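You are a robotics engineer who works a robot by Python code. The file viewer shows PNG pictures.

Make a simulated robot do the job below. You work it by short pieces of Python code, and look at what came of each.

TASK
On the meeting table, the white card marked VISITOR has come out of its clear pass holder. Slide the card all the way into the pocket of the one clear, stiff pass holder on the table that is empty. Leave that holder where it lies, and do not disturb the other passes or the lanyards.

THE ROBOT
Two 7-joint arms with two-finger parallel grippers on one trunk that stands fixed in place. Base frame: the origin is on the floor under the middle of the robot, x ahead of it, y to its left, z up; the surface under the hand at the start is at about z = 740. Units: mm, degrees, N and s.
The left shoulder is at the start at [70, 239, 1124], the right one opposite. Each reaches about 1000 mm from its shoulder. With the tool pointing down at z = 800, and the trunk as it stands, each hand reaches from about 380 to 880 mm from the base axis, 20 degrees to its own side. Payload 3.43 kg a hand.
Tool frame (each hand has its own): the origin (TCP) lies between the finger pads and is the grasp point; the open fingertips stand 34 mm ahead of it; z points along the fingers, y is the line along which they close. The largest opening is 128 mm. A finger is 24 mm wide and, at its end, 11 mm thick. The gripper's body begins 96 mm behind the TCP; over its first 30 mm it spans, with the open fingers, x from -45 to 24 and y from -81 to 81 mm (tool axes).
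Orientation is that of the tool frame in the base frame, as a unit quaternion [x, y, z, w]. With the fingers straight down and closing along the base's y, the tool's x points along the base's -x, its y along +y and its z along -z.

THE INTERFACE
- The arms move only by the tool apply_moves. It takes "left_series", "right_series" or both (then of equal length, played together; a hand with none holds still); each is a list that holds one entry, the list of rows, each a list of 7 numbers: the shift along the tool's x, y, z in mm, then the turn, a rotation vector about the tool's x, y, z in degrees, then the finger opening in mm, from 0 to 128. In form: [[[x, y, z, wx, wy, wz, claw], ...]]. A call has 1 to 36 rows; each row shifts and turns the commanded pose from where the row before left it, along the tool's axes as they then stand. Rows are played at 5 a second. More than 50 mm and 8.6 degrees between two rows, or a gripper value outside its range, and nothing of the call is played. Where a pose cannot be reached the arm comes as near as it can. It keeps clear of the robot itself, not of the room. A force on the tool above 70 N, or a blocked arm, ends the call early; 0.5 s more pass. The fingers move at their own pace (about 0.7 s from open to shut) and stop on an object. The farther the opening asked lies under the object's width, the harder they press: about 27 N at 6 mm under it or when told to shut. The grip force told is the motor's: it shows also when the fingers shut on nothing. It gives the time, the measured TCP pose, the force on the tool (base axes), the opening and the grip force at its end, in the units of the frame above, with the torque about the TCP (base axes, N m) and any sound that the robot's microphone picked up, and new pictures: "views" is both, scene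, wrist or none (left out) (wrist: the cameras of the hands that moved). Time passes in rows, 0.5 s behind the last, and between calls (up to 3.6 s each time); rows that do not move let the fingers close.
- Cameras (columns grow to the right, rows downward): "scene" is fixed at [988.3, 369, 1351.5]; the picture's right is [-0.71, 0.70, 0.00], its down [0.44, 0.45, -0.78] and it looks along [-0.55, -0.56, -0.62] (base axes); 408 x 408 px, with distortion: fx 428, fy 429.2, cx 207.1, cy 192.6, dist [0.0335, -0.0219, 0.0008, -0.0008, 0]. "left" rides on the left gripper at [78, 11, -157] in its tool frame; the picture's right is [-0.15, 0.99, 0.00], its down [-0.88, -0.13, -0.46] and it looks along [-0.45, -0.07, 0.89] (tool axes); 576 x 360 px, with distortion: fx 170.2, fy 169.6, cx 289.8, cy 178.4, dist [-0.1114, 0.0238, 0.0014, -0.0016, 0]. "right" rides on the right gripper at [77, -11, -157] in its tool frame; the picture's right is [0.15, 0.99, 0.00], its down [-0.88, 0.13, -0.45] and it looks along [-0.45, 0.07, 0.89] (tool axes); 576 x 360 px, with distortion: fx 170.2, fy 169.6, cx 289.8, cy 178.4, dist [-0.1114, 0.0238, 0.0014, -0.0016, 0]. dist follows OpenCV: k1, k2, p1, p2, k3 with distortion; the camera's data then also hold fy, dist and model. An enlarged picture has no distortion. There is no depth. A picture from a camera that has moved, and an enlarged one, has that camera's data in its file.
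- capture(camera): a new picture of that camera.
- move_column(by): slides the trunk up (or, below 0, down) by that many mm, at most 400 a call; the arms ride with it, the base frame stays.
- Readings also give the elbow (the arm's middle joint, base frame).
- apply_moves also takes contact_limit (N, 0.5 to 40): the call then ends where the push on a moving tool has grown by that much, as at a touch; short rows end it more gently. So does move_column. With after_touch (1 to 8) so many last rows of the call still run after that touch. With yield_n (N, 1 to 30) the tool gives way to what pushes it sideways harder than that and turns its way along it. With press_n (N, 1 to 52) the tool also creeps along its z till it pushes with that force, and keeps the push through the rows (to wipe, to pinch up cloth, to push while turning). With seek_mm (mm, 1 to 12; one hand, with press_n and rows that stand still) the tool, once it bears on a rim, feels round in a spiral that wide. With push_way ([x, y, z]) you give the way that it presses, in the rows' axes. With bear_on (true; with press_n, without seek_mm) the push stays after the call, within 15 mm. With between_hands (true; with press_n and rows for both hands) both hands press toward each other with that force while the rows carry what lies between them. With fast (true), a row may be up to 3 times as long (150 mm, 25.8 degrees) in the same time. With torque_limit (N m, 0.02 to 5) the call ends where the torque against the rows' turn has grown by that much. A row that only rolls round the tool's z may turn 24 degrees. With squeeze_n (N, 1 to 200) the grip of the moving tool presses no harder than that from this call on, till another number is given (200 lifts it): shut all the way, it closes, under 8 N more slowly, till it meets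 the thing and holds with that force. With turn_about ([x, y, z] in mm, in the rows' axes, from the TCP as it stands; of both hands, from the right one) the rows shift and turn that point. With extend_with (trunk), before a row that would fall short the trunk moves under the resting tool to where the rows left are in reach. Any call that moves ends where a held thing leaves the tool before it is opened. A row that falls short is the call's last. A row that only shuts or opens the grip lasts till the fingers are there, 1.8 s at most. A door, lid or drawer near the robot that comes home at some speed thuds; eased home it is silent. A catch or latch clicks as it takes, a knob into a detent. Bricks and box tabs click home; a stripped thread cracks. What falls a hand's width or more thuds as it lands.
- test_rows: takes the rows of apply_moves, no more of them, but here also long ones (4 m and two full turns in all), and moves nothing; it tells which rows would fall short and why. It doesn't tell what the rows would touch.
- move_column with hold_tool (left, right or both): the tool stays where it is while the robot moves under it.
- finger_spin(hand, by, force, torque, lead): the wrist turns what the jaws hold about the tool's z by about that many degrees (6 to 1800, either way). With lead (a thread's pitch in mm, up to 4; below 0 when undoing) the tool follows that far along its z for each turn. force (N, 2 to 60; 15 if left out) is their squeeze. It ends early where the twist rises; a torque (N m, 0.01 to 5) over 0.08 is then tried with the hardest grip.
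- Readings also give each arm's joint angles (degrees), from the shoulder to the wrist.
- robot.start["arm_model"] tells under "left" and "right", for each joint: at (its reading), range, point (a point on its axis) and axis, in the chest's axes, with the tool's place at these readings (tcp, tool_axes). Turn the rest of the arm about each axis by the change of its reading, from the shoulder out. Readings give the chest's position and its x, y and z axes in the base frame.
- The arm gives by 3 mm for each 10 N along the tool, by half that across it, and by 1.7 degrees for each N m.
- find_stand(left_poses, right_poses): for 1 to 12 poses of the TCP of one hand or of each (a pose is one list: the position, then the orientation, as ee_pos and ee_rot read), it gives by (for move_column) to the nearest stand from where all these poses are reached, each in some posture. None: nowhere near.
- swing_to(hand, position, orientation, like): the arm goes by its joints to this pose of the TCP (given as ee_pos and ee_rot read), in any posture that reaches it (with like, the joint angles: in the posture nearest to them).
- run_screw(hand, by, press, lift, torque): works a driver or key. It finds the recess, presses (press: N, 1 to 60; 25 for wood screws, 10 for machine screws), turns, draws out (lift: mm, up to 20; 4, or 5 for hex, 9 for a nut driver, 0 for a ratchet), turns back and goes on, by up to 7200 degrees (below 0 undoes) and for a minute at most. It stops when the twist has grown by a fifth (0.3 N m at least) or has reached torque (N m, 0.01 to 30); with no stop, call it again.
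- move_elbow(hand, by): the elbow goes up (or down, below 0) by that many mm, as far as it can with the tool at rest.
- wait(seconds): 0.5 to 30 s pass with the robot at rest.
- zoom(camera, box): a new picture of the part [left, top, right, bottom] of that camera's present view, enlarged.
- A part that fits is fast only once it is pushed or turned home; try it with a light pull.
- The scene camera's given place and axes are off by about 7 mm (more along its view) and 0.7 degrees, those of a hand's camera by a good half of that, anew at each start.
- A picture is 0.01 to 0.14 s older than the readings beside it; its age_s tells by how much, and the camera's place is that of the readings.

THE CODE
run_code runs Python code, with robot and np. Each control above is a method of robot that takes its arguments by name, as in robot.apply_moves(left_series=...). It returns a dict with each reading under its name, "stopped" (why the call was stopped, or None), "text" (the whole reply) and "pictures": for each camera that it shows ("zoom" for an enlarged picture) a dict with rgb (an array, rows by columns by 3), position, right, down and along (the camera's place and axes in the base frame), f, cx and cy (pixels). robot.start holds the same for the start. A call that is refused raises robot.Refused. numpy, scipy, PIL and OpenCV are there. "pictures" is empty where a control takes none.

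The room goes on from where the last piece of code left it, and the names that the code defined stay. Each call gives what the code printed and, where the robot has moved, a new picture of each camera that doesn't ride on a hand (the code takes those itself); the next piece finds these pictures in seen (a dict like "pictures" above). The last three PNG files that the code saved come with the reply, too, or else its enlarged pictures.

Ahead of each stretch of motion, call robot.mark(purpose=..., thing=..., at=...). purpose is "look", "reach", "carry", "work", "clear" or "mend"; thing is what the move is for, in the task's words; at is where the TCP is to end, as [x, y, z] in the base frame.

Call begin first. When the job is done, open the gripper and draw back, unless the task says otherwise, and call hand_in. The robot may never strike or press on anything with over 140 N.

Request:
begin()

```text
The code runs in /workdir/runs/start0.
time_s: 0.0
left_ee_pos: [666.8, 127.2, 985.3]
left_ee_rot: [0.0, 1.0, 0.0, -0.001]
left_ft_force: [-0.2, -1.6, 0.3]
left_ft_torque: [-0.03, 0.01, 0.0]
left_gripper_width: 127.9
left_gripper_force: 0.0
left_joint angles: [97.7, 26.1, -86.8, 85.1, -83.8, 97.0, -120.4]
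left_elbow: [464.9, 400.0, 1176.9]
right_ee_pos: [550.3, -443.5, 1012.8]
right_ee_rot: [0.0, 1.0, 0.0, 0.0]
right_ft_force: [-0.3, 0.8, -0.3]
right_ft_torque: [0.02, -0.03, -0.02]
right_gripper_width: 128.1
right_gripper_force: 0.1
right_joint angles: [-32.2, 128.7, 24.9, 103.0, 119.6, -71.2, 27.2]
right_elbow: [244.5, -568.1, 1344.2]
trunk travel left (down, up): [-604.0, 336.0]
chest position: [4.9, -0.9, 1123.4]
chest axes: [[1.0, 0.0002, -0.0042], [-0.0002, 1.0, 0.001], [0.0042, -0.001, 1.0]]
at 0 s; pictures: scene
```

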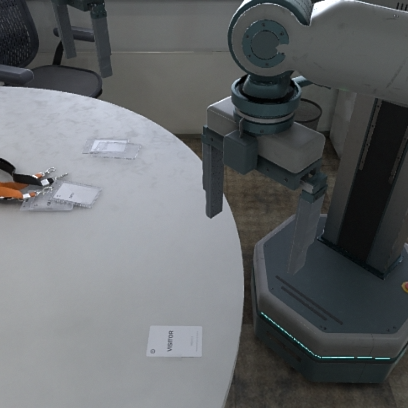

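```python
from PIL import Image
import cv2, json
print(robot.start.keys())
print(robot.start['arm_model'])
def save(p,name,scale=1):
    im=Image.fromarray(np.asarray(p['rgb']).astype(np.uint8))
    if scale!=1: im=im.resize((int(im.width*scale),int(im.height*scale)),Image.LANCZOS)
    im.save(name)
def info(p): return {k:(np.round(v,4).tolist() if not isinstance(v,str) else v) for k,v in p.items() if k!='rgb'}
z1=robot.zoom(camera='scene',box=[0,120,150,240])['pictures']['zoom']; save(z1,'z1.png'); print(info(z1), z1['rgb'].shape)
L0=robot.capture(camera='left')['pictures']['left']; save(L0,'L0.png',2); print(info(L0))
R0=robot.capture(camera='right')['pictures']['right']; save(R0,'R0.png',2); print(info(R0))
```

```text
dict_keys(['stopped', 'text', 'time_s', 'left_ee_pos', 'left_ee_rot', 'left_ft_force', 'left_ft_torque', 'left_gripper_width', 'left_gripper_force', 'left_joint angles', 'left_elbow', 'right_ee_pos', 'right_ee_rot', 'right_ft_force', 'right_ft_torque', 'right_gripper_width', 'right_gripper_force', 'right_joint angles', 'right_elbow', 'trunk travel left (down, up)', 'chest position', 'chest axes', 'pictures', 'arm_model'])
{'left': {'at': [97.67, 26.15, -86.8, 85.14, -83.79, 97.01, -120.41], 'range': [[-66.0, 170.0], [-23.0, 147.0], [-147.0, 147.0], [2.0, 144.0], [-164.0, 164.0], [-115.0, 115.0], [-172.0, 172.0]], 'point': [[65.3, 164.5, 0.5], [65.3, 240.6, 0.4], [179.6, 297.3, 16.2], [460.2, 400.2, 56.9], [542.0, 324.9, 74.2], [656.9, 129.0, 103.2], [657.3, 129.0, 48.2]], 'axis': [[0.0, -1.0, 0.001], [-0.1376, 0.001, 0.9905], [-0.8891, -0.4408, -0.123], [0.1617, -0.0511, -0.9855], [-0.5019, 0.8556, -0.1267], [0.8622, 0.5065, 0.0055], [-0.0071, 0.0013, 1.0]], 'slides': [False, False, False, False, False, False, False], 'tcp': [658.5, 128.7, -132.8], 'tool_axes':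 [[-1.0, -0.0004, -0.0071], [-0.0004, 1.0, -0.0013], [0.0071, -0.0013, -1.0]]}, 'right': {'at': [-32.2, 128.68, 24.93, 103.03, 119.59, -71.24, 27.16], 'range': [[-66.0, 170.0], [-23.0, 147.0], [-147.0, 147.0], [2.0, 144.0], [-164.0, 164.0], [-115.0, 115.0], [-172.0, 172.0]], 'point': [[65.3, -162.1, 0.8], [65.3, -238.3, 0.9], [107.8, -338.5, 69.1], [237.8, -563.9, 221.8], [346.3, -540.2, 203.2], [539.6, -441.2, 131.0], [540.0, -441.2, 76.0]], 'axis': [[0.0, -1.0, 0.001], [-0.8484, 0.0006, 0.5293], [0.3308, -0.7801, 0.531], [0.017, 0.5676, 0.8232], [0.8446, 0.4324, -0.3156], [0.4569, -0.8895, 0.004], [0.0075, -0.0007, -1.0]], 'slides': [False, False, False, False, False, False, False], 'tcp': [541.4, -441.4, -105.0], 'tool_axes': [[-1.0, -0.0006, -0.0075], [-0.0006, 1.0, -0.0007], [0.0075, -0.0007, -1.0]]}}
{'position': [988.3, 369.0, 1351.5], 'right': [-0.7139, 0.7002, 0.0], 'down': [0.4377, 0.4462, -0.7806], 'along': [-0.5466, -0.5573, -0.625], 'f': 1176.3, 'cx': 564.6, 'cy': 238.3, 'age_s': 0.033} (408, 408, 3)
{'position': [588.3, 138.3, 1141.9], 'right': [0.1473, 0.9891, -0.0001], 'down': [0.8809, -0.1312, 0.4547], 'along': [0.4498, -0.067, -0.8906], 'f': 170.2, 'cx': 289.8, 'cy': 178.4, 'fy': 169.6, 'dist': [-0.1114, 0.0238, 0.0014, -0.0016, 0.0], 'model': 'radial', 'age_s': 0.047}
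{'position': [471.9, -455.8, 1169.5], 'right': [-0.1462, 0.9892, -0.0003], 'down': [0.8812, 0.1304, 0.4544], 'along': [0.4495, 0.0662, -0.8908], 'f': 170.2, 'cx': 289.8, 'cy': 178.4, 'fy': 169.6, 'dist': [-0.1114, 0.0238, 0.0014, -0.0016, 0.0], 'model': 'radial', 'age_s': 0.016}
at 0 s; pictures: z1.png, L0.png, R0.png
```

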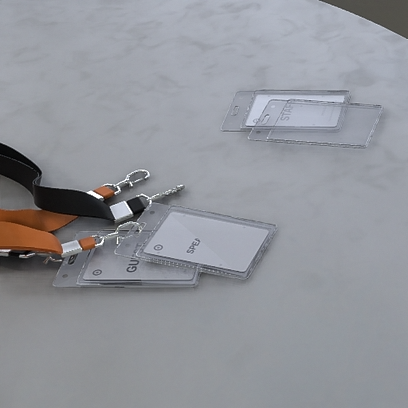

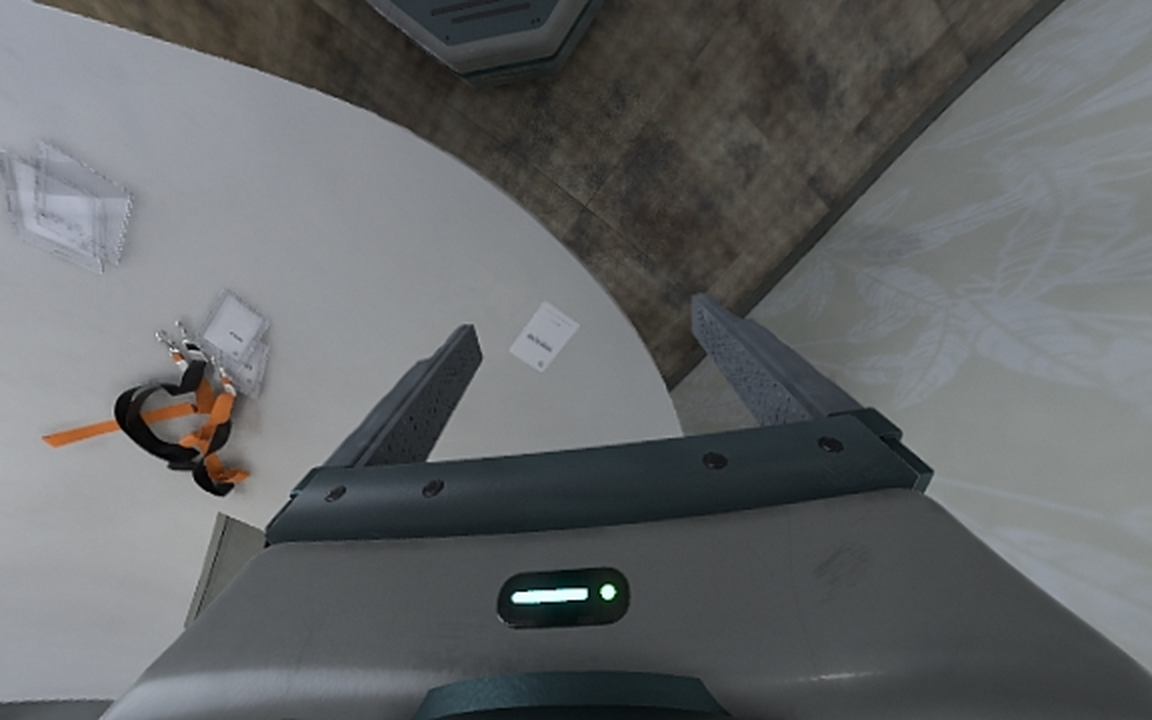

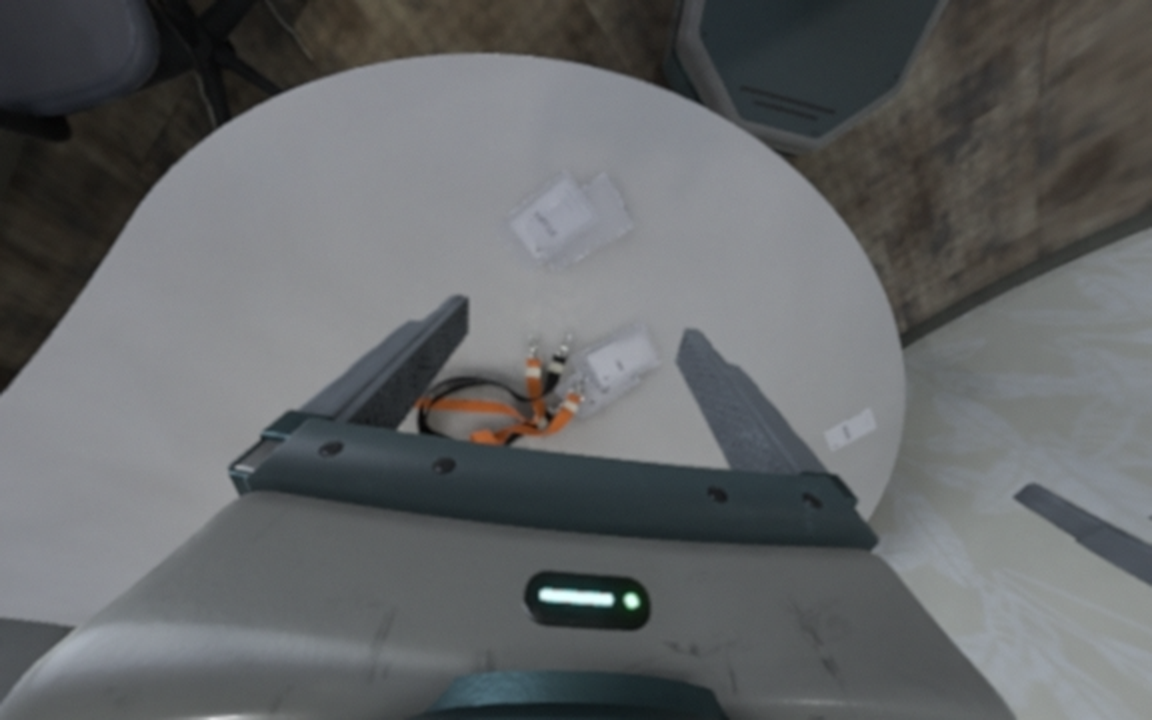

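```python
def zm(cam,box,name,scale=2):
    p=robot.zoom(camera=cam,box=box)['pictures']['zoom']; save(p,name,scale); print(name,info(p),p['rgb'].shape); return p
zs=zm('scene',[78,114,146,182],'zs.png',2.5)
zl=zm('left',[0,60,96,140],'zl.png',2)
zr=zm('right',[238,80,334,140],'zr.png',2)
```

```text
zs.png {'position': [988.3, 369.0, 1351.5], 'right': [-0.7139, 0.7002, 0.0], 'down': [0.4377, 0.4462, -0.7806], 'along': [-0.5466, -0.5573, -0.625], 'f': 2580.0, 'cx': 775.4, 'cy': 471.6, 'age_s': 0.033} (408, 408, 3)
zl.png {'position': [588.3, 138.3, 1141.9], 'right': [0.1473, 0.9891, -0.0001], 'down': [0.8809, -0.1312, 0.4547], 'along': [0.4498, -0.067, -0.8906], 'f': 651.7, 'cx': 1315.5, 'cy': 524.1, 'age_s': 0.047} (358, 576, 3)
zr.png {'position': [471.9, -455.8, 1169.5], 'right': [-0.1462, 0.9892, -0.0003], 'down': [0.8812, 0.1304, 0.4544], 'along': [0.4495, 0.0662, -0.8908], 'f': 938.1, 'cx': 309.3, 'cy': 572.4, 'age_s': 0.016} (358, 576, 3)
at 0 s; pictures: zs.png, zl.png, zr.png
```

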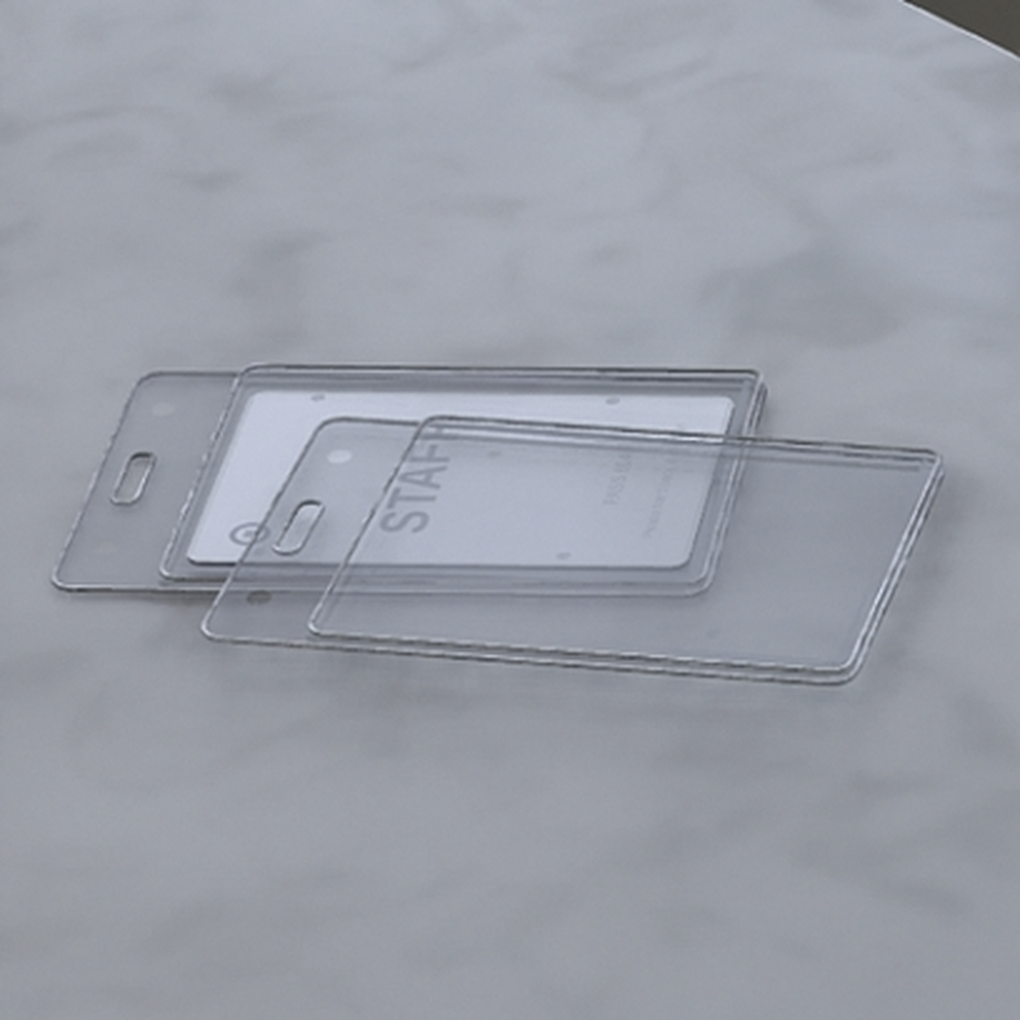

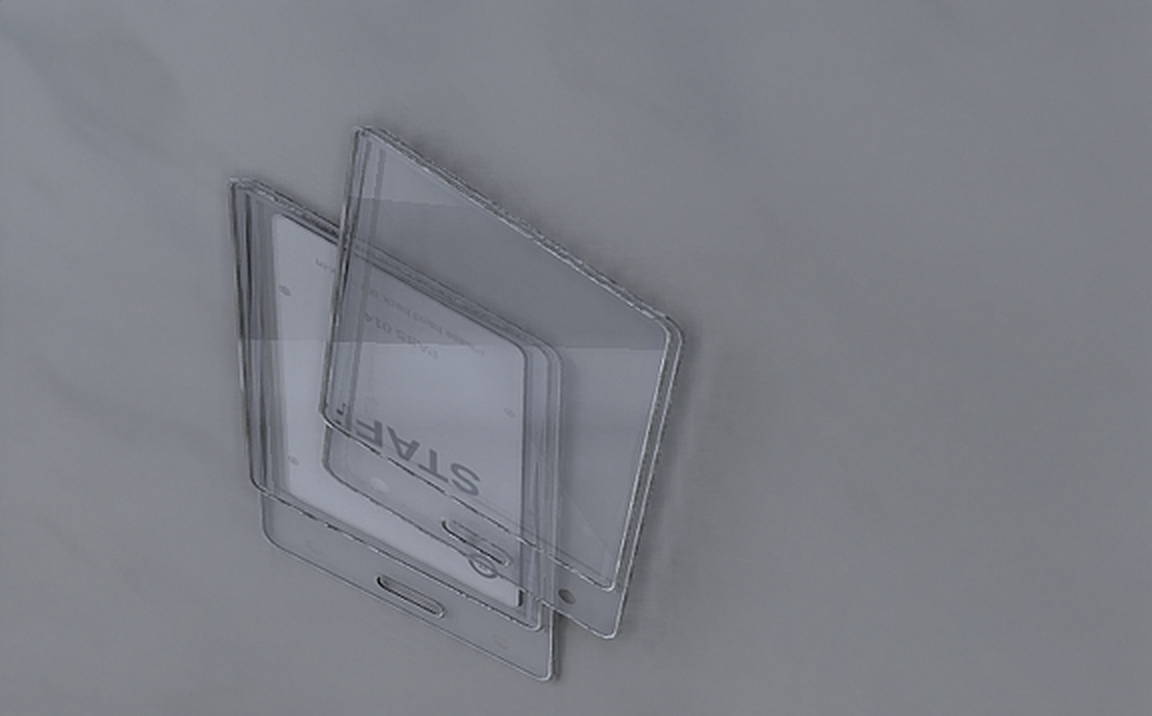

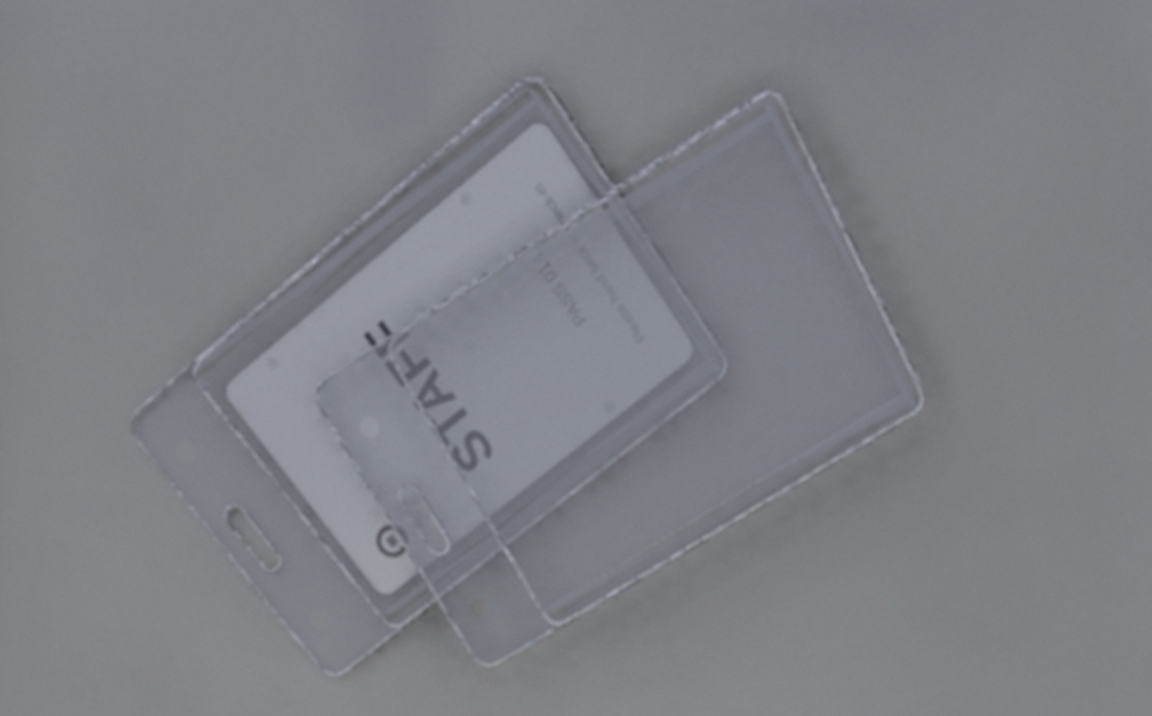

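```python
zs2=zm('scene',[18,160,106,228],'zs2.png',2.5)
zc=zm('scene',[140,306,212,378],'zc.png',2.5)
zlc=zm('left',[224,134,336,204],'zlc.png',2)
```

```text
zs2.png {'position': [988.3, 369.0, 1351.5], 'right': [-0.7139, 0.7002, 0.0], 'down': [0.4377, 0.4462, -0.7806], 'along': [-0.5466, -0.5573, -0.625], 'f': 2005.8, 'cx': 880.4, 'cy': 197.4, 'age_s': 0.033} (408, 408, 3)
zc.png {'position': [988.3, 369.0, 1351.5], 'right': [-0.7139, 0.7002, 0.0], 'down': [0.4377, 0.4462, -0.7806], 'along': [-0.5466, -0.5573, -0.625], 'f': 2432.3, 'cx': 379.8, 'cy': -638.1, 'age_s': 0.033} (408, 408, 3)
zlc.png {'position': [588.3, 138.3, 1141.9], 'right': [0.1473, 0.9891, -0.0001], 'down': [0.8809, -0.1312, 0.4547], 'along': [0.4498, -0.067, -0.8906], 'f': 849.7, 'cx': 338.5, 'cy': 228.1, 'age_s': 0.047} (358, 576, 3)
at 0 s; pictures: zs2.png, zc.png, zlc.png
```

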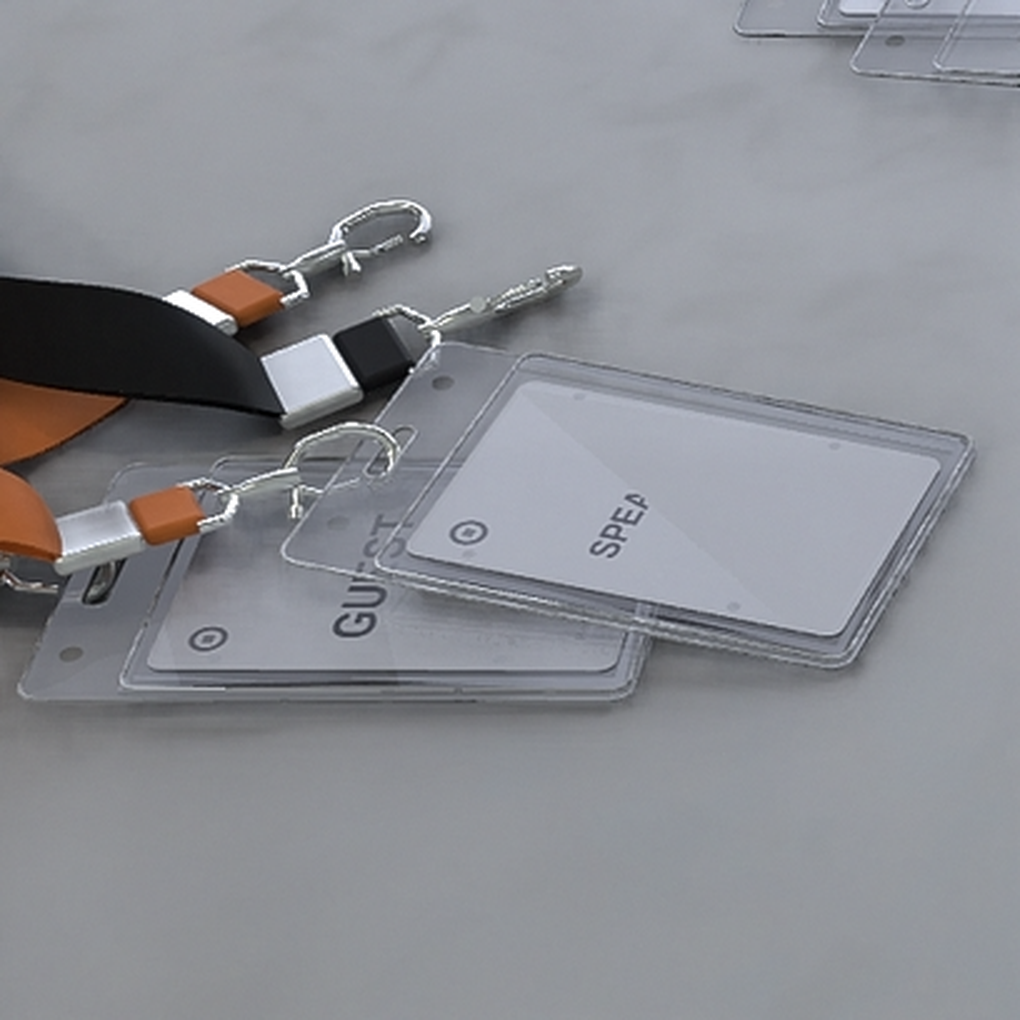

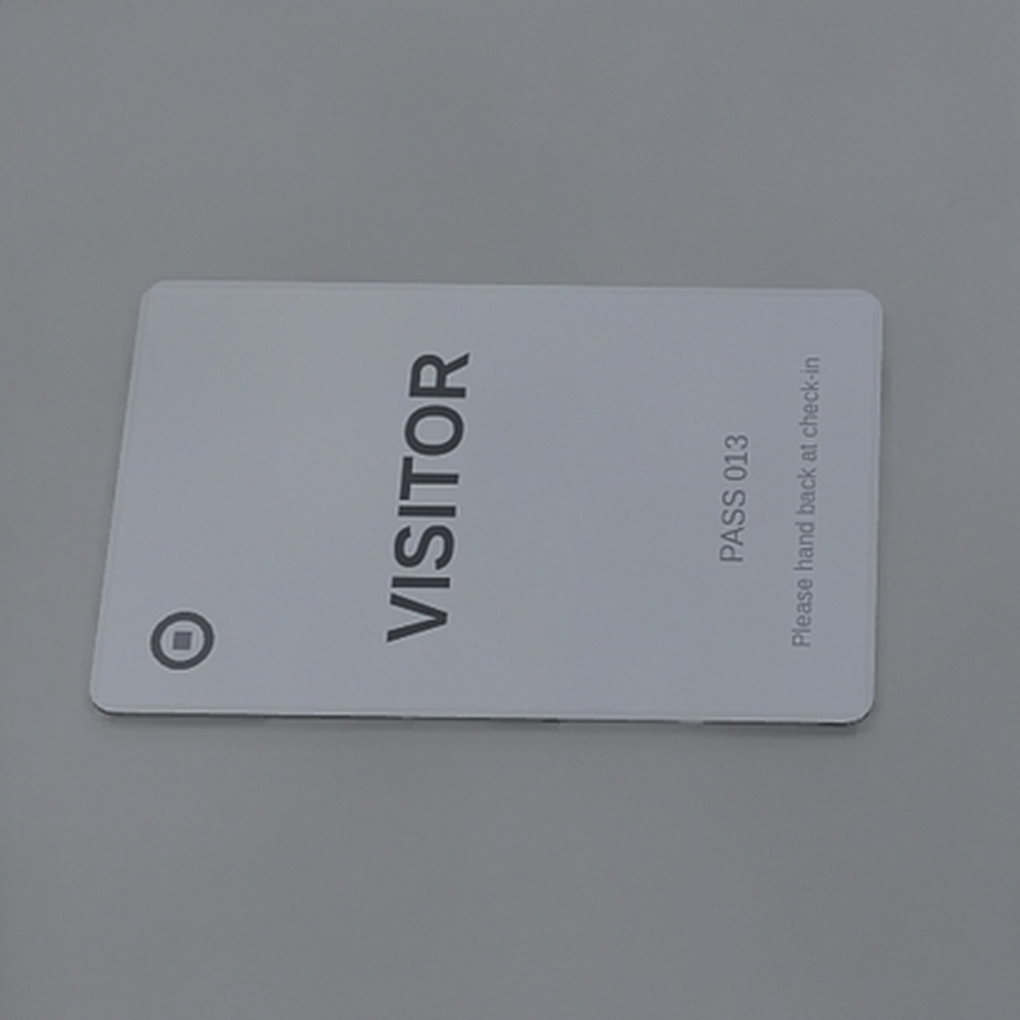

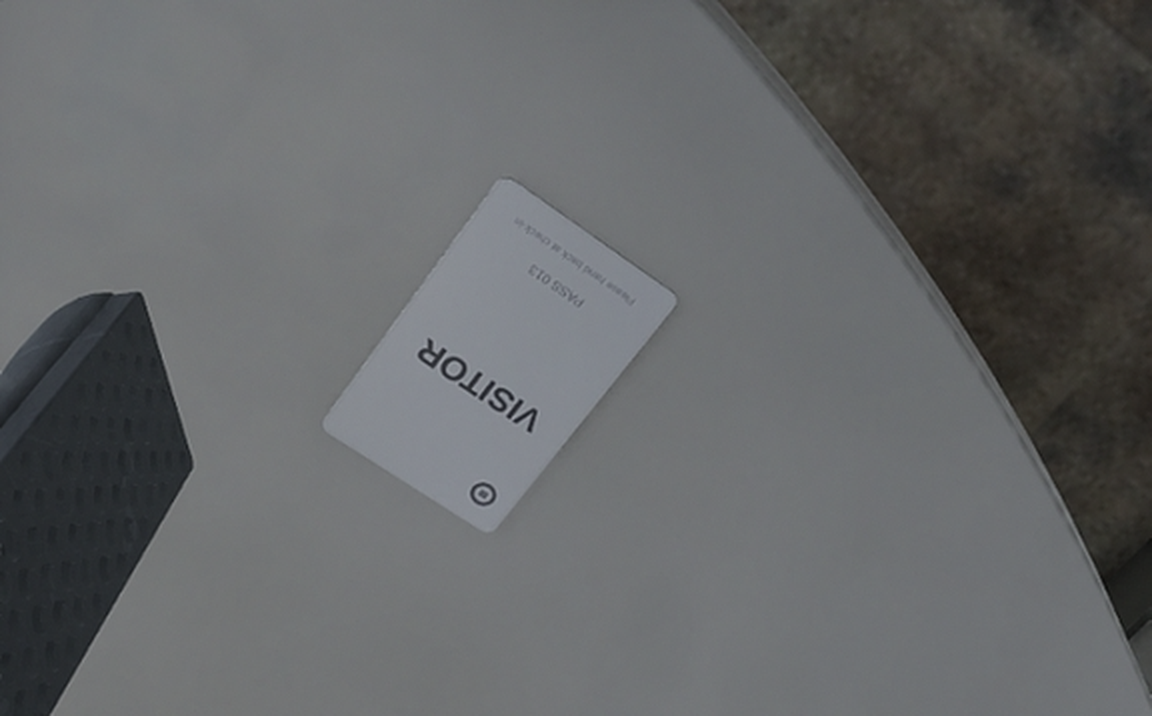

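```python
from scipy.spatial.transform import Rotation as Rot
from scipy.optimize import least_squares
np.set_printoptions(precision=2,suppress=True,linewidth=160)
def ray(p,u,v,s=1):
    # u,v in saved picture at scale s
    u=(u+0.5)/s-0.5; v=(v+0.5)/s-0.5
    if 'dist' in p and p['dist'] is not None:
        K=np.array([[p['f'],0,p['cx']],[0,p.get('fy',p['f']),p['cy']],[0,0,1.]])
        x,y=cv2.undistortPointsIter(np.array([[[u,v]]],float),K,np.array(p['dist'],float),None,None,(3,100,1e-9))[0,0]
    else:
        x=(u-p['cx'])/p['f']; y=(v-p['cy'])/p['f']
    d=x*np.array(p['right'])+y*np.array(p['down'])+np.array(p['along'])
    return np.array(p['position'],float),d/np.linalg.norm(d)
def onz(p,u,v,z,s=1):
    o,d=ray(p,u,v,s); return o+d*(z-o[2])/d[2]
def tri(rs):
    A=np.zeros((3,3));b=np.zeros(3)
    for o,d in rs:
        M=np.eye(3)-np.outer(d,d);A+=M;b+=M@o
    X=np.linalg.solve(A,b)
    return X,[round(float(np.linalg.norm(np.cross(X-o,d))),1) for o,d in rs]
def proj(p,X,s=1):
    X=np.atleast_2d(X)-np.array(p['position'])
    c=np.stack([X@np.array(p['right']),X@np.array(p['down']),X@np.array(p['along'])],1)
    if 'dist' in p and p['dist'] is not None:
        K=np.array([[p['f'],0,p['cx']],[0,p.get('fy',p['f']),p['cy']],[0,0,1.]])
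        uv=cv2.projectPoints(c,np.zeros(3),np.zeros(3),K,np.array(p['dist'],float))[0][:,0]
    else:
        uv=np.stack([p['f']*c[:,0]/c[:,2]+p['cx'],p['f']*c[:,1]/c[:,2]+p['cy']],1)
    return (uv+0.5)*s-0.5
# card corners (sharp): scene / left
cs=[(143,279),(885,290),(875,724),(86,711)]
cl=[(319,428),(503,173),(681,297),(491,536)]
for a,b in zip(cs,cl):
    print(tri([ray(zc,*a,2.5),ray(zlc,*b,2)]), onz(zc,*a,741,2.5), onz(zlc,*b,741,2))
for p,c,s in((zc,cs,2.5),(zlc,cl,2)):
    P=np.array([onz(p,*a,741,s) for a in c]); print(np.linalg.norm(P-np.roll(P,-1,0),axis=1),P.mean(0))
print('edge', [onz(zlc,*a,740,2) for a in [(718,0),(850,172),(960,328),(1050,480),(1150,680)]])
# empty holder corners
hs=[(320,417),(947,450),(853,684),(196,638)]
hl=[(320,470),(360,122),(686,321),(614,642)]
hr=[(313,388),(775,86),(926,406),(484,670)]
for a,b,c in zip(hs,hl,hr):
    print(tri([ray(zs,*a,2.5),ray(zl,*b,2),ray(zr,*c,2)]), onz(zs,*a,745,2.5), onz(zl,*b,745,2),onz(zr,*c,745,2))
for p,c,s in((zs,hs,2.5),(zl,hl,2),(zr,hr,2)):
    P=np.array([onz(p,*a,745,s) for a in c]); print(np.linalg.norm(P-np.roll(P,-1,0),axis=1),P.mean(0))
```

```text
(array([766.86,  15.23, 748.28]), [3.3, 3.3]) [764.72   7.3  741.  ] [768.54  16.26 741.  ]
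(array([706.89,  75.61, 748.52]), [3.3, 3.3]) [704.29  68.63 741.  ] [707.6   77.47 741.  ]
(array([744.78, 113.28, 748.28]), [3.2, 3.2]) [742.89 107.08 741.  ] [746.08 115.69 741.  ]
(array([804.81,  53.08, 748.48]), [3.2, 3.2]) [803.23  45.74 741.  ] [807.22  54.52 741.  ]
[86.09 54.48 86.04 54.42] [753.79  57.19 741.  ]
[86.37 54.24 86.49 54.41] [757.36  65.99 741.  ]
edge [array([674.24, 135.06, 740.  ]), array([720.15, 161.32, 740.  ]), array([765.38, 184.94, 740.  ]), array([812.87, 205.56, 740.  ]), array([881.67, 230.58, 740.  ])]
(array([ 515.91, -513.82,  745.59]), [6.2, 6.9, 2.4]) [ 511.08 -525.74  745.  ] [ 514.7  -502.25  745.  ] [ 518.4  -514.22  745.  ]
(array([ 446.61, -427.11,  746.21]), [6.8, 7.1, 3.3]) [ 438.74 -439.58  745.  ] [ 446.63 -416.8   745.  ] [ 449.64 -428.14  745.  ]
(array([ 498.95, -384.28,  743.9 ]), [6.2, 7.5, 4.3]) [ 494.5  -392.63  745.  ] [ 497.47 -371.6   745.  ] [ 502.99 -385.72  745.  ]
(array([ 569.24, -471.23,  745.29]), [5.5, 6.5, 2.5]) [ 565.04 -480.98  745.  ] [ 567.9  -460.35  745.  ] [ 571.83 -471.86  745.  ]
[112.5   72.89 113.06  70.1 ] [ 502.34 -459.73  745.  ]
[109.25  68.02 113.3   67.71] [ 506.68 -437.75  745.  ]
[110.17  68.16 110.27  68.18] [ 510.71 -449.98  745.  ]
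at 0 s; pictures: none, as the robot has not moved
```

```python
zf=zm('scene',[180,160,248,228],'zf.png',2)
zf1=zm('right',[180,130,276,190],'zf1.png',2)
zf2=zm('right',[300,145,396,205],'zf2.png',2)
def frame(xdir,zdir):
    z=np.array(zdir,float);z/=np.linalg.norm(z);x=np.array(xdir,float);x-=z*(x@z);x/=np.linalg.norm(x)
    return Rot.from_matrix(np.stack([x,np.cross(z,x),z],1))
dc=np.array([-0.706,0.708,0]); dh=np.array([-0.625,0.78,0])
Rc=frame(dc,[0,0,-1]); Rh=frame(dh,[0,0,-1])
for off in (0,10,20,30):
    P=np.array([756,64,775])-dc*off
    print(off,P,robot.find_stand(right_poses=[list(P)+list(Rc.as_quat())])['text'])
print(robot.find_stand(right_poses=[[590,-550,785]+list(Rh.as_quat()),[540,-490,785]+list(Rh.as_quat())])['text'])
```

```text
zf.png {'position': [988.3, 369.0, 1351.5], 'right': [-0.7139, 0.7002, 0.0], 'down': [0.4377, 0.4462, -0.7806], 'along': [-0.5466, -0.5573, -0.625], 'f': 2567.3, 'cx': 162.4, 'cy': 195.6, 'age_s': 0.033} (408, 408, 3)
zf1.png {'position': [471.9, -455.8, 1169.5], 'right': [-0.1462, 0.9892, -0.0003], 'down': [0.8812, 0.1304, 0.4544], 'along': [0.4495, 0.0662, -0.8908], 'f': 960.6, 'cx': 653.7, 'cy': 290.0, 'age_s': 0.016} (358, 576, 3)
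zf2.png {'position': [471.9, -455.8, 1169.5], 'right': [-0.1462, 0.9892, -0.0003], 'down': [0.8812, 0.1304, 0.4544], 'along': [0.4495, 0.0662, -0.8908], 'f': 962.3, 'cx': -57.5, 'cy': 200.4, 'age_s': 0.016} (358, 576, 3)
0 [756.  64. 775.] by: None
10 [763.06  56.92 775.  ] by: None
20 [770.12  49.84 775.  ] by: None
30 [777.18  42.76 775.  ] by: None
by: 0.0
at 0 s; pictures: scene, zf.png, zf1.png, zf2.png
```

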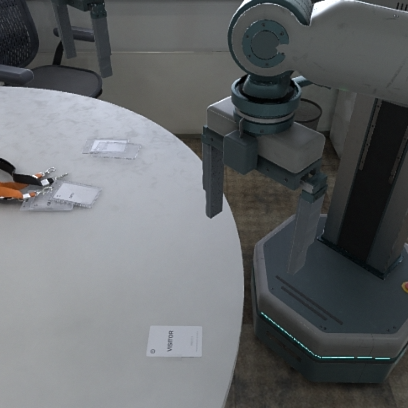

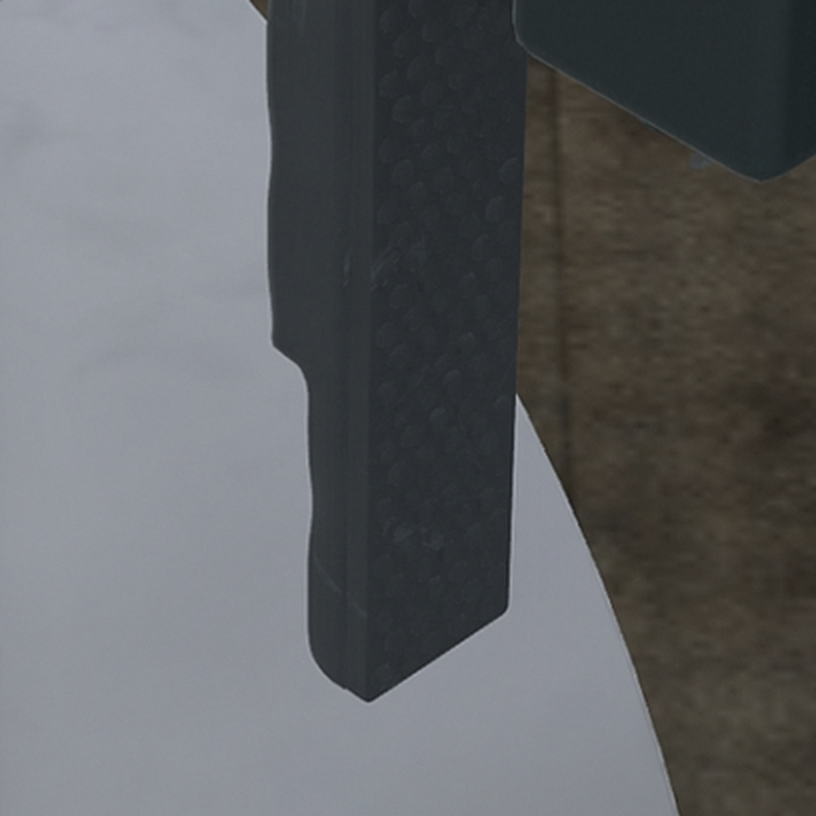

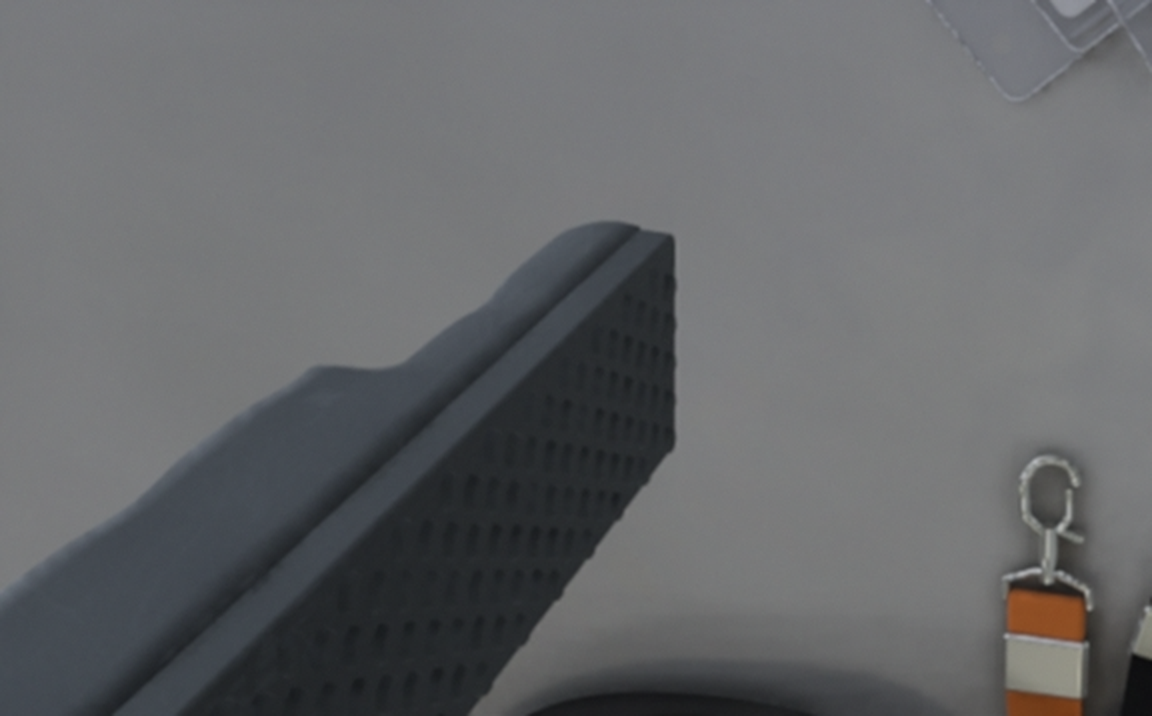

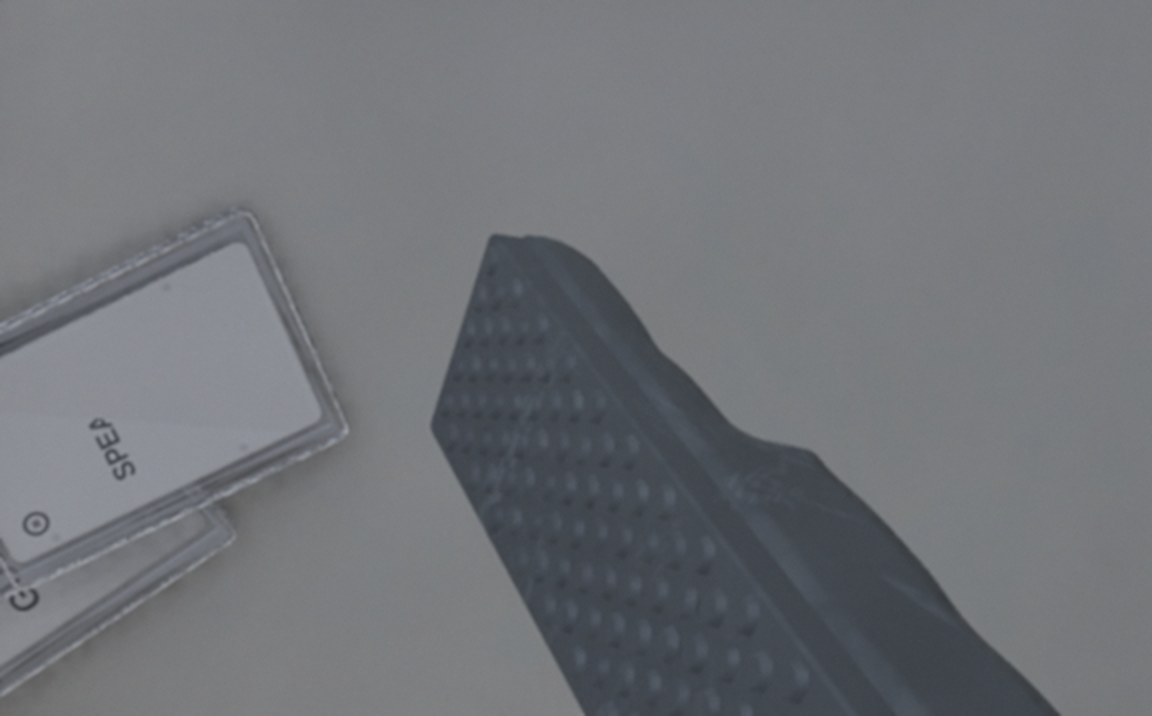

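```python
AM=robot.start['arm_model']
chestP=np.array(robot.start['chest position']); chestA=np.array(robot.start['chest axes'])
def fk(hand,q,cP=None,cA=None):
    m=AM[hand]; cP=chestP if cP is None else cP; cA=chestA if cA is None else cA
    pts=np.array(m['point']+[m['tcp']],float); ax=np.array(m['axis'],float); T=np.array(m['tool_axes'],float)
    for i in range(7):
        R=Rot.from_rotvec(ax[i]/np.linalg.norm(ax[i])*np.radians(q[i]-m['at'][i])).as_matrix()
        pts[i+1:]=(pts[i+1:]-pts[i])@R.T+pts[i]; ax[i+1:]=ax[i+1:]@R.T; T=T@R.T
    return pts@cA+cP,(T@cA).T
print(fk('left',AM['left']['at'])); print(fk('right',AM['right']['at']))
def ik(hand,P,R,q0,cP=None,w=0.002):
    rg=np.array(AM[hand]['range'])
    def f(q):
        p,T=fk(hand,q,cP); return np.r_[p[-1]-P,200*Rot.from_matrix(T@R.as_matrix().T).as_rotvec(),w*(q-q0)]
    s=least_squares(f,np.clip(q0,rg[:,0]+1,rg[:,1]-1),bounds=(rg[:,0],rg[:,1]))
    return s.x,np.linalg.norm(s.fun[:3]),np.degrees(np.linalg.norm(s.fun[3:6])/200)
for dz in (0,-60,-110):
  for off in (0,25):
    P=np.array([756,64,775])-dc*off
    print(dz,off,ik('right',P,Rc,np.array(AM['right']['at']),chestP+[0,0,dz]))
for P in ([770,50,775],[760,45,775],[750,40,775],[740,35,775],[720,25,775],[700,10,775]):
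    print(P,[robot.find_stand(right_poses=[list(P)+list(R.as_quat())])['text'] for R in (Rc,frame(-dc,[0,0,-1]))])
for P in ([590,-550,785],[540,-490,785]):
    print(P,[robot.find_stand(left_poses=[list(P)+list(R.as_quat())])['text'] for R in (Rh,frame(-dh,[0,0,-1]))])
```

```text
(array([[  70.17,  163.61, 1123.79],
       [  70.15,  239.71, 1123.77],
       [ 184.51,  296.42, 1139.14],
       [ 465.26,  399.34, 1178.77],
       [ 547.15,  324.03, 1195.65],
       [ 662.21,  128.13, 1223.97],
       [ 662.38,  128.18, 1168.97],
       [ 662.82,  128.06,  987.96]]), array([[-1., -0.,  0.],
       [-0.,  1., -0.],
       [-0., -0., -1.]]))
(array([[  70.24, -162.99, 1123.76],
       [  70.25, -239.19, 1123.79],
       [ 113.06, -339.45, 1191.71],
       [ 243.74, -564.97, 1343.64],
       [ 352.16, -541.23, 1324.61],
       [ 545.14, -442.12, 1251.69],
       [ 545.31, -442.07, 1196.69],
       [ 545.95, -442.09, 1015.68]]), array([[-1., -0.,  0.],
       [-0.,  1.,  0.],
       [-0.,  0., -1.]]))
0 0 (array([-66.  , 147.  ,  48.19, 107.32,  95.05, -25.18, 114.51]), np.float64(224.3405786386579), np.float64(33.514579478768496))
0 25 (array([-66.  , 147.  ,  47.52, 105.46,  96.19, -25.27, 112.12]), np.float64(220.8202450025301), np.float64(33.221632509373535))
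-60 0 (array([-66.  , 147.  ,  53.15, 105.77,  98.1 , -29.66, 112.6 ]), np.float64(195.5464355798341), np.float64(33.94878556478918))
-60 25 (array([-66.  , 147.  ,  52.47, 103.82,  99.08, -29.86, 110.2 ]), np.float64(192.032552125223), np.float64(33.61591603580877))
-110 0 (array([-66.  , 147.  ,  57.63, 104.29, 100.33, -33.89, 111.27]), np.float64(175.45522080817395), np.float64(34.24679288041796))
-110 25 (array([-66.  , 147.  ,  56.95, 102.26, 101.16, -34.18, 108.87]), np.float64(171.99880616098238), np.float64(33.87725495100143))
[770, 50, 775] ['by: None', 'by: None']
[760, 45, 775] ['by: None', 'by: None']
[750, 40, 775] ['by: None', 'by: None']
[740, 35, 775] ['by: -100.0', 'by: -100.0']
[720, 25, 775] ['by: -100.0', 'by: -100.0']
[700, 10, 775] ['by: -200.0', 'by: -200.0']
[590, -550, 785] ['by: None', 'by: None']
[540, -490, 785] ['by: None', 'by: None']
at 0 s; pictures: scene
```

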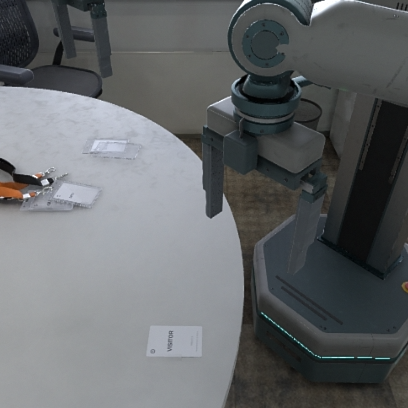

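```python
rng=np.random.default_rng(0)
def iks(hand,P,R,cP=None,n=25):
    rg=np.array(AM[hand]['range']); out=[]
    for i in range(n):
        q0=rg[:,0]+(rg[:,1]-rg[:,0])*rng.random(7)
        q,e,a=ik(hand,P,R,q0,cP,w=0.0005)
        out.append((e+a*3,q))
    out.sort(key=lambda t:t[0]); return out
for dz in (0,-110):
  for off in (0,25):
    P=np.array([756,64,775])-dc*off
    print(dz,off)
    for e,q in iks('right',P,Rc,chestP+[0,0,dz],12)[:5]:
        print('  ',round(e,2),q,fk('right',q,chestP+[0,0,dz])[0][3])
def rel_row(P0,R0,P1,R1,g):
    return list(R0.inv().apply(np.array(P1)-P0))+list(np.degrees((R0.inv()*R1).as_rotvec()))+[g]
st=robot.start
PR=np.array(st['right_ee_pos']);RR=Rot.from_quat(st['right_ee_rot'])
PL=np.array(st['left_ee_pos']);RL=Rot.from_quat(st['left_ee_rot'])
for P in ([756,64,775],[770,50,775],[700,-30,775],[650,-100,775],[600,-200,775],[560,-250,775]):
    r=robot.test_rows(right_series=[[rel_row(PR,RR,P,Rc,70)]],left_series=[[rel_row(PL,RL,[550,350,985],RL,70)]])
    print(P,r['text'])
```

```text
0 0
   0.0 [ 67.44 -21.54 -11.9   28.1    3.03 -97.17  69.77] [ 448.14  -75.58 1001.36]
   0.0 [  90.52  -15.39 -137.15   28.11  133.87  -70.23   80.35] [ 477.54 -104.04 1103.57]
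   0.0 [  76.34  -11.9   -71.19   28.12 -115.24   88.04  -96.67] [ 473.82 -120.58 1036.5 ]
   0.0 [ 68.73 -18.19 -27.76  28.1   19.62 -96.28  74.22] [ 455.5   -90.94 1004.76]
   0.0 [  69.1   -17.55  -31.02   28.12 -156.97   95.95 -104.89] [ 457.01  -93.88 1006.05]
0 25
   0.0 [ 74.66 -22.3    3.55  13.15  -9.21 -88.82  65.99] [ 461.77  -78.41 1050.17]
   0.0 [ 79.96 -16.12 -81.4   13.11  76.72 -83.18  74.4 ] [ 467.46  -89.16 1058.41]
   0.0 [ 76.05 -18.27 -38.87  13.11  33.4  -87.67  71.25] [ 464.89  -85.39 1051.91]
   0.0 [ 75.68 -18.75 -33.07  13.12  27.53 -88.06  70.6 ] [ 464.46  -84.55 1051.34]
   0.0 [  84.15  -16.94 -121.61   13.13  -61.9    78.02 -106.26] [ 468.06  -87.7  1065.85]
-110 0
   0.0 [  79.64  -11.87  -52.61   34.9    51.   -102.39   84.02] [ 480.91 -125.6   958.88]
   0.0 [  73.05  -23.     -6.46   34.91   -0.35 -109.35   68.82] [455.47 -68.35 930.26]
   0.0 [  77.03  -14.29  -40.43   34.93 -142.28  105.49  -99.23] [ 475.24 -112.9   946.02]
   0.0 [ 92.63  -8.74 -99.96  34.9  100.   -86.25  88.19] [ 488.55 -142.26 1027.35]
   0.0 [  73.56  -20.54  -15.4    34.91    9.67 -109.09   72.16] [460.93 -80.68 931.31]
-110 25
   0.0 [  93.62  -10.69 -107.47   27.2   107.8   -85.03   81.67] [ 485.17 -129.06 1030.22]
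   0.0 [ 86.77 -10.46 -76.47  27.19  75.97 -93.57  81.94] [ 485.47 -130.13  997.97]
   0.0 [ 90.61 -10.14 -93.75  27.22 -86.3   88.78 -97.6 ] [ 486.17 -131.67 1016.11]
   0.0 [ 90.   -10.11 -91.03  27.22 -89.09  89.54 -97.57] [ 486.21 -131.78 1013.23]
   0.0 [ 91.67 -10.25 -98.53  27.2   98.6  -87.46  82.24] [ 485.97 -131.14 1021.06]
[756, 64, 775] right hand would fall short: row 1 (row 1: joint 1, 2 at its end (1 is at the shoulder); short by 337.0 mm and 26.0 degrees; the last pose is in reach with the trunk moved by -100.0 mm; with extend_with the robot looks for a place from which the rows are in reach)
[770, 50, 775] right hand would fall short: row 1 (row 1: joint 1, 2 at its end (1 is at the shoulder); short by 333.0 mm and 26.0 degrees; another posture of the arm reaches the last pose; with extend_with the robot looks for a place from which the rows are in reach)
[700, -30, 775] right hand would fall short: row 1 (row 1: joint 1, 2 at its end (1 is at the shoulder); short by 235.0 mm and 21.0 degrees; another posture of the arm reaches the last pose; with extend_with the robot looks for a place from which the rows are in reach)
[650, -100, 775] right hand would fall short: row 1 (row 1: joint 1, 2 at its end (1 is at the shoulder); short by 157.0 mm and 16.0 degrees; another posture of the arm reaches the last pose; with extend_with the robot looks for a place from which the rows are in reach)
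[600, -200, 775] right hand would fall short: row 1 (row 1: joint 1, 2 at its end (1 is at the shoulder); short by 61.0 mm and 7.0 degrees; another posture of the arm reaches the last pose; with extend_with the robot looks for a place from which the rows are in reach)
[560, -250, 775] right hand would fall short: row 1 (row 1: joint 1, 2 at its end (1 is at the shoulder); short by 8.0 mm and 1.0 degrees; another posture of the arm reaches the last pose; with extend_with the robot looks for a place from which the rows are in reach)
at 0 s; pictures: scene
```

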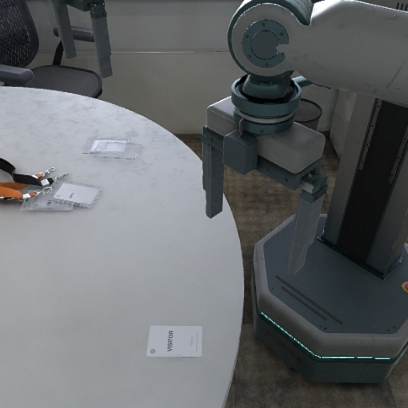

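```python
Pc=np.array([756,64,775])-dc*27
qc,e,a=ik('right',Pc,Rc,np.array([90,-10,-88,27,88,-90,82.]),chestP+[0,0,-100]); print(qc,e,a)
qh,e,a=ik('right',Pc+[0,0,170],Rc,qc,chestP); print(qh,e,a)
q0=np.array(AM['right']['at'])
for t in np.linspace(0,1,11):
    p,T=fk('right',q0+(qh-q0)*t); print(round(t,1),p[3],p[5],p[-1],T[:,2])
q=qc
for t in np.linspace(0,1,6):
    q,e,a=ik('right',Pc*(1-t)+t*np.array([585,-545,775])+[0,0,60],Rh,q,chestP+[0,0,-100]); print(q,round(e,2),fk('right',q,chestP+[0,0,-100])[0][3])
# left hold pose
for tl in (40,45,50):
    t=np.radians(tl); Rl=frame(dh,-dh*np.sin(t)+np.array([0,0,-1])*np.cos(t))
    tip=np.array([492,-445,750.]); Pl=tip-Rl.apply([12,0,34])
    q=np.array(AM['left']['at'])
    from scipy.spatial.transform import Slerp
    sl=Slerp([0,1],Rot.concatenate([RL,Rl]))
    for s in np.linspace(0,1,8):
        q,e,a=ik('left',np.array([500,170,885])*(1-s)+s*Pl,sl(s),q,chestP+[0,0,-100])
    print(tl,Pl,q,round(e,2),round(a,2),fk('left',q,chestP+[0,0,-100])[0][[3,5]].tolist())
    print(robot.find_stand(left_poses=[list(Pl)+list(Rl.as_quat())],right_poses=[[545,-495,781]+list(Rh.as_quat())])['text'])
# finger corners vs nominal right camera
for p,pts,y in((zf1,[(675,235),(675,445)],-64),(zf2,[(492,234),(431,427)],64)):
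    for uv,x in zip(pts,(12,-12)):
        print(uv,proj(p,PR+RR.apply([x,y,34]),2), RR.inv().apply(onz(p,*uv,PR[2]-34,2)-PR))
```

```text
[ 88.62 -10.37 -88.43  26.29  87.77 -89.6   81.75] 4.313808639055231e-06 1.296486220309177e-06
[ 94.02 -11.35 -86.87  23.95  89.46 -94.56  80.49] 1.7695785121849515e-05 7.490572939838523e-06
0.0 [ 243.74 -564.97 1343.64] [ 545.14 -442.12 1251.69] [ 545.95 -442.09 1015.68] [ 0.  0. -1.]
0.1 [ 162.48 -625.19 1288.3 ] [ 496.81 -593.76 1248.07] [ 524.08 -573.14 1014.55] [ 0.12  0.09 -0.99]
0.2 [ 112.47 -659.87 1200.02] [ 447.21 -705.12 1183.24] [ 491.3  -656.41  956.56] [ 0.19  0.21 -0.96]
0.3 [ 105.36 -666.55 1097.36] [ 430.22 -758.04 1075.37] [ 480.91 -674.47  860.55] [ 0.21  0.35 -0.91]
0.4 [ 142.82 -644.8  1002.23] [ 462.81 -745.66  959.59] [ 507.66 -625.82  761.29] [ 0.19  0.51 -0.84]
0.5 [ 216.11 -596.32  934.71] [ 539.69 -672.86  872.87] [ 564.6  -524.02  691.41] [ 0.11  0.63 -0.77]
0.6 [ 308.28 -524.68  908.38] [ 638.28 -553.58  840.17] [ 632.14 -392.27  668.01] [-0.03  0.68 -0.73]
0.7 [ 398.25 -435.05  927.28] [ 729.99 -406.35  868.05] [ 691.95 -255.57  690.51] [-0.16  0.64 -0.75]
0.8 [ 465.77 -333.68  985.23] [ 791.01 -249.27  946.82] [ 735.63 -133.16  748.95] [-0.23  0.49 -0.84]
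0.9 [ 495.99 -227.36 1067.52] [ 807.57  -96.18 1057.94] [763.37 -33.74 834.68] [-0.19  0.26 -0.95]
1.0 [ 482.65 -122.87 1154.54] [ 775.1    44.93 1181.01] [775.06  44.88 945.  ] [-0. -0. -1.]
[ 93.23 -11.01 -87.07  24.77  89.22 -93.86  87.15] 0.0 [ 483.73 -125.32 1048.79]
[ 92.38  13.39 -86.48  62.71  90.2  -94.69 100.72] 0.0 [ 494.07 -306.61 1043.38]
[ 92.05  30.02 -86.04  79.54  90.85 -95.23 100.93] 0.0 [ 457.13 -425.25 1039.84]
[ 91.88  44.76 -85.68  88.53  91.2  -95.69  95.19] 0.0 [ 397.11 -517.66 1036.95]
[ 91.85  57.8  -85.45  91.15  91.12 -96.1   84.77] 0.0 [ 325.89 -584.29 1034.59]
[ 91.97  68.3  -85.4   87.61  90.47 -96.46  70.68] 0.0 [ 258.7  -625.15 1032.85]
40 [ 484.09 -435.12  783.76] [  78.65  -23.    -90.     80.88 -134.31   65.54 -122.1 ] 12.12 3.61 [[444.316327212713, 42.326771161686175, 948.6085157351703], [396.2526780506627, -292.3100379633649, 958.2435257245326]]
by: None
45 [ 482.28 -432.87  782.53] [  76.05  -23.    -90.     82.79 -141.56   66.59 -119.65] 6.13 1.84 [[440.5223962350234, 42.32602652628717, 931.7212892279786], [382.15828592029663, -290.493379228512, 946.2037660436037]]
by: None
50 [ 480.54 -430.7   781.05] [  72.98  -23.    -90.     84.52 -149.21   67.77 -117.66] 0.59 0.18 [[435.06379504423114, 42.32495123566008, 912.0322318521171], [367.99204081985164, -288.5317863788856, 932.531267995756]]
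by: -100.0
(675, 235) [[712.92 239.09]] [ 11.88 -67.82  34.  ]
(675, 445) [[711.37 453.07]] [-11.61 -67.87  34.  ]
(492, 234) [[504.17 230.31]] [11.41 62.84 34.  ]
(431, 427) [[441.88 427.69]] [-12.08  62.77  34.  ]
at 0 s; pictures: scene
```

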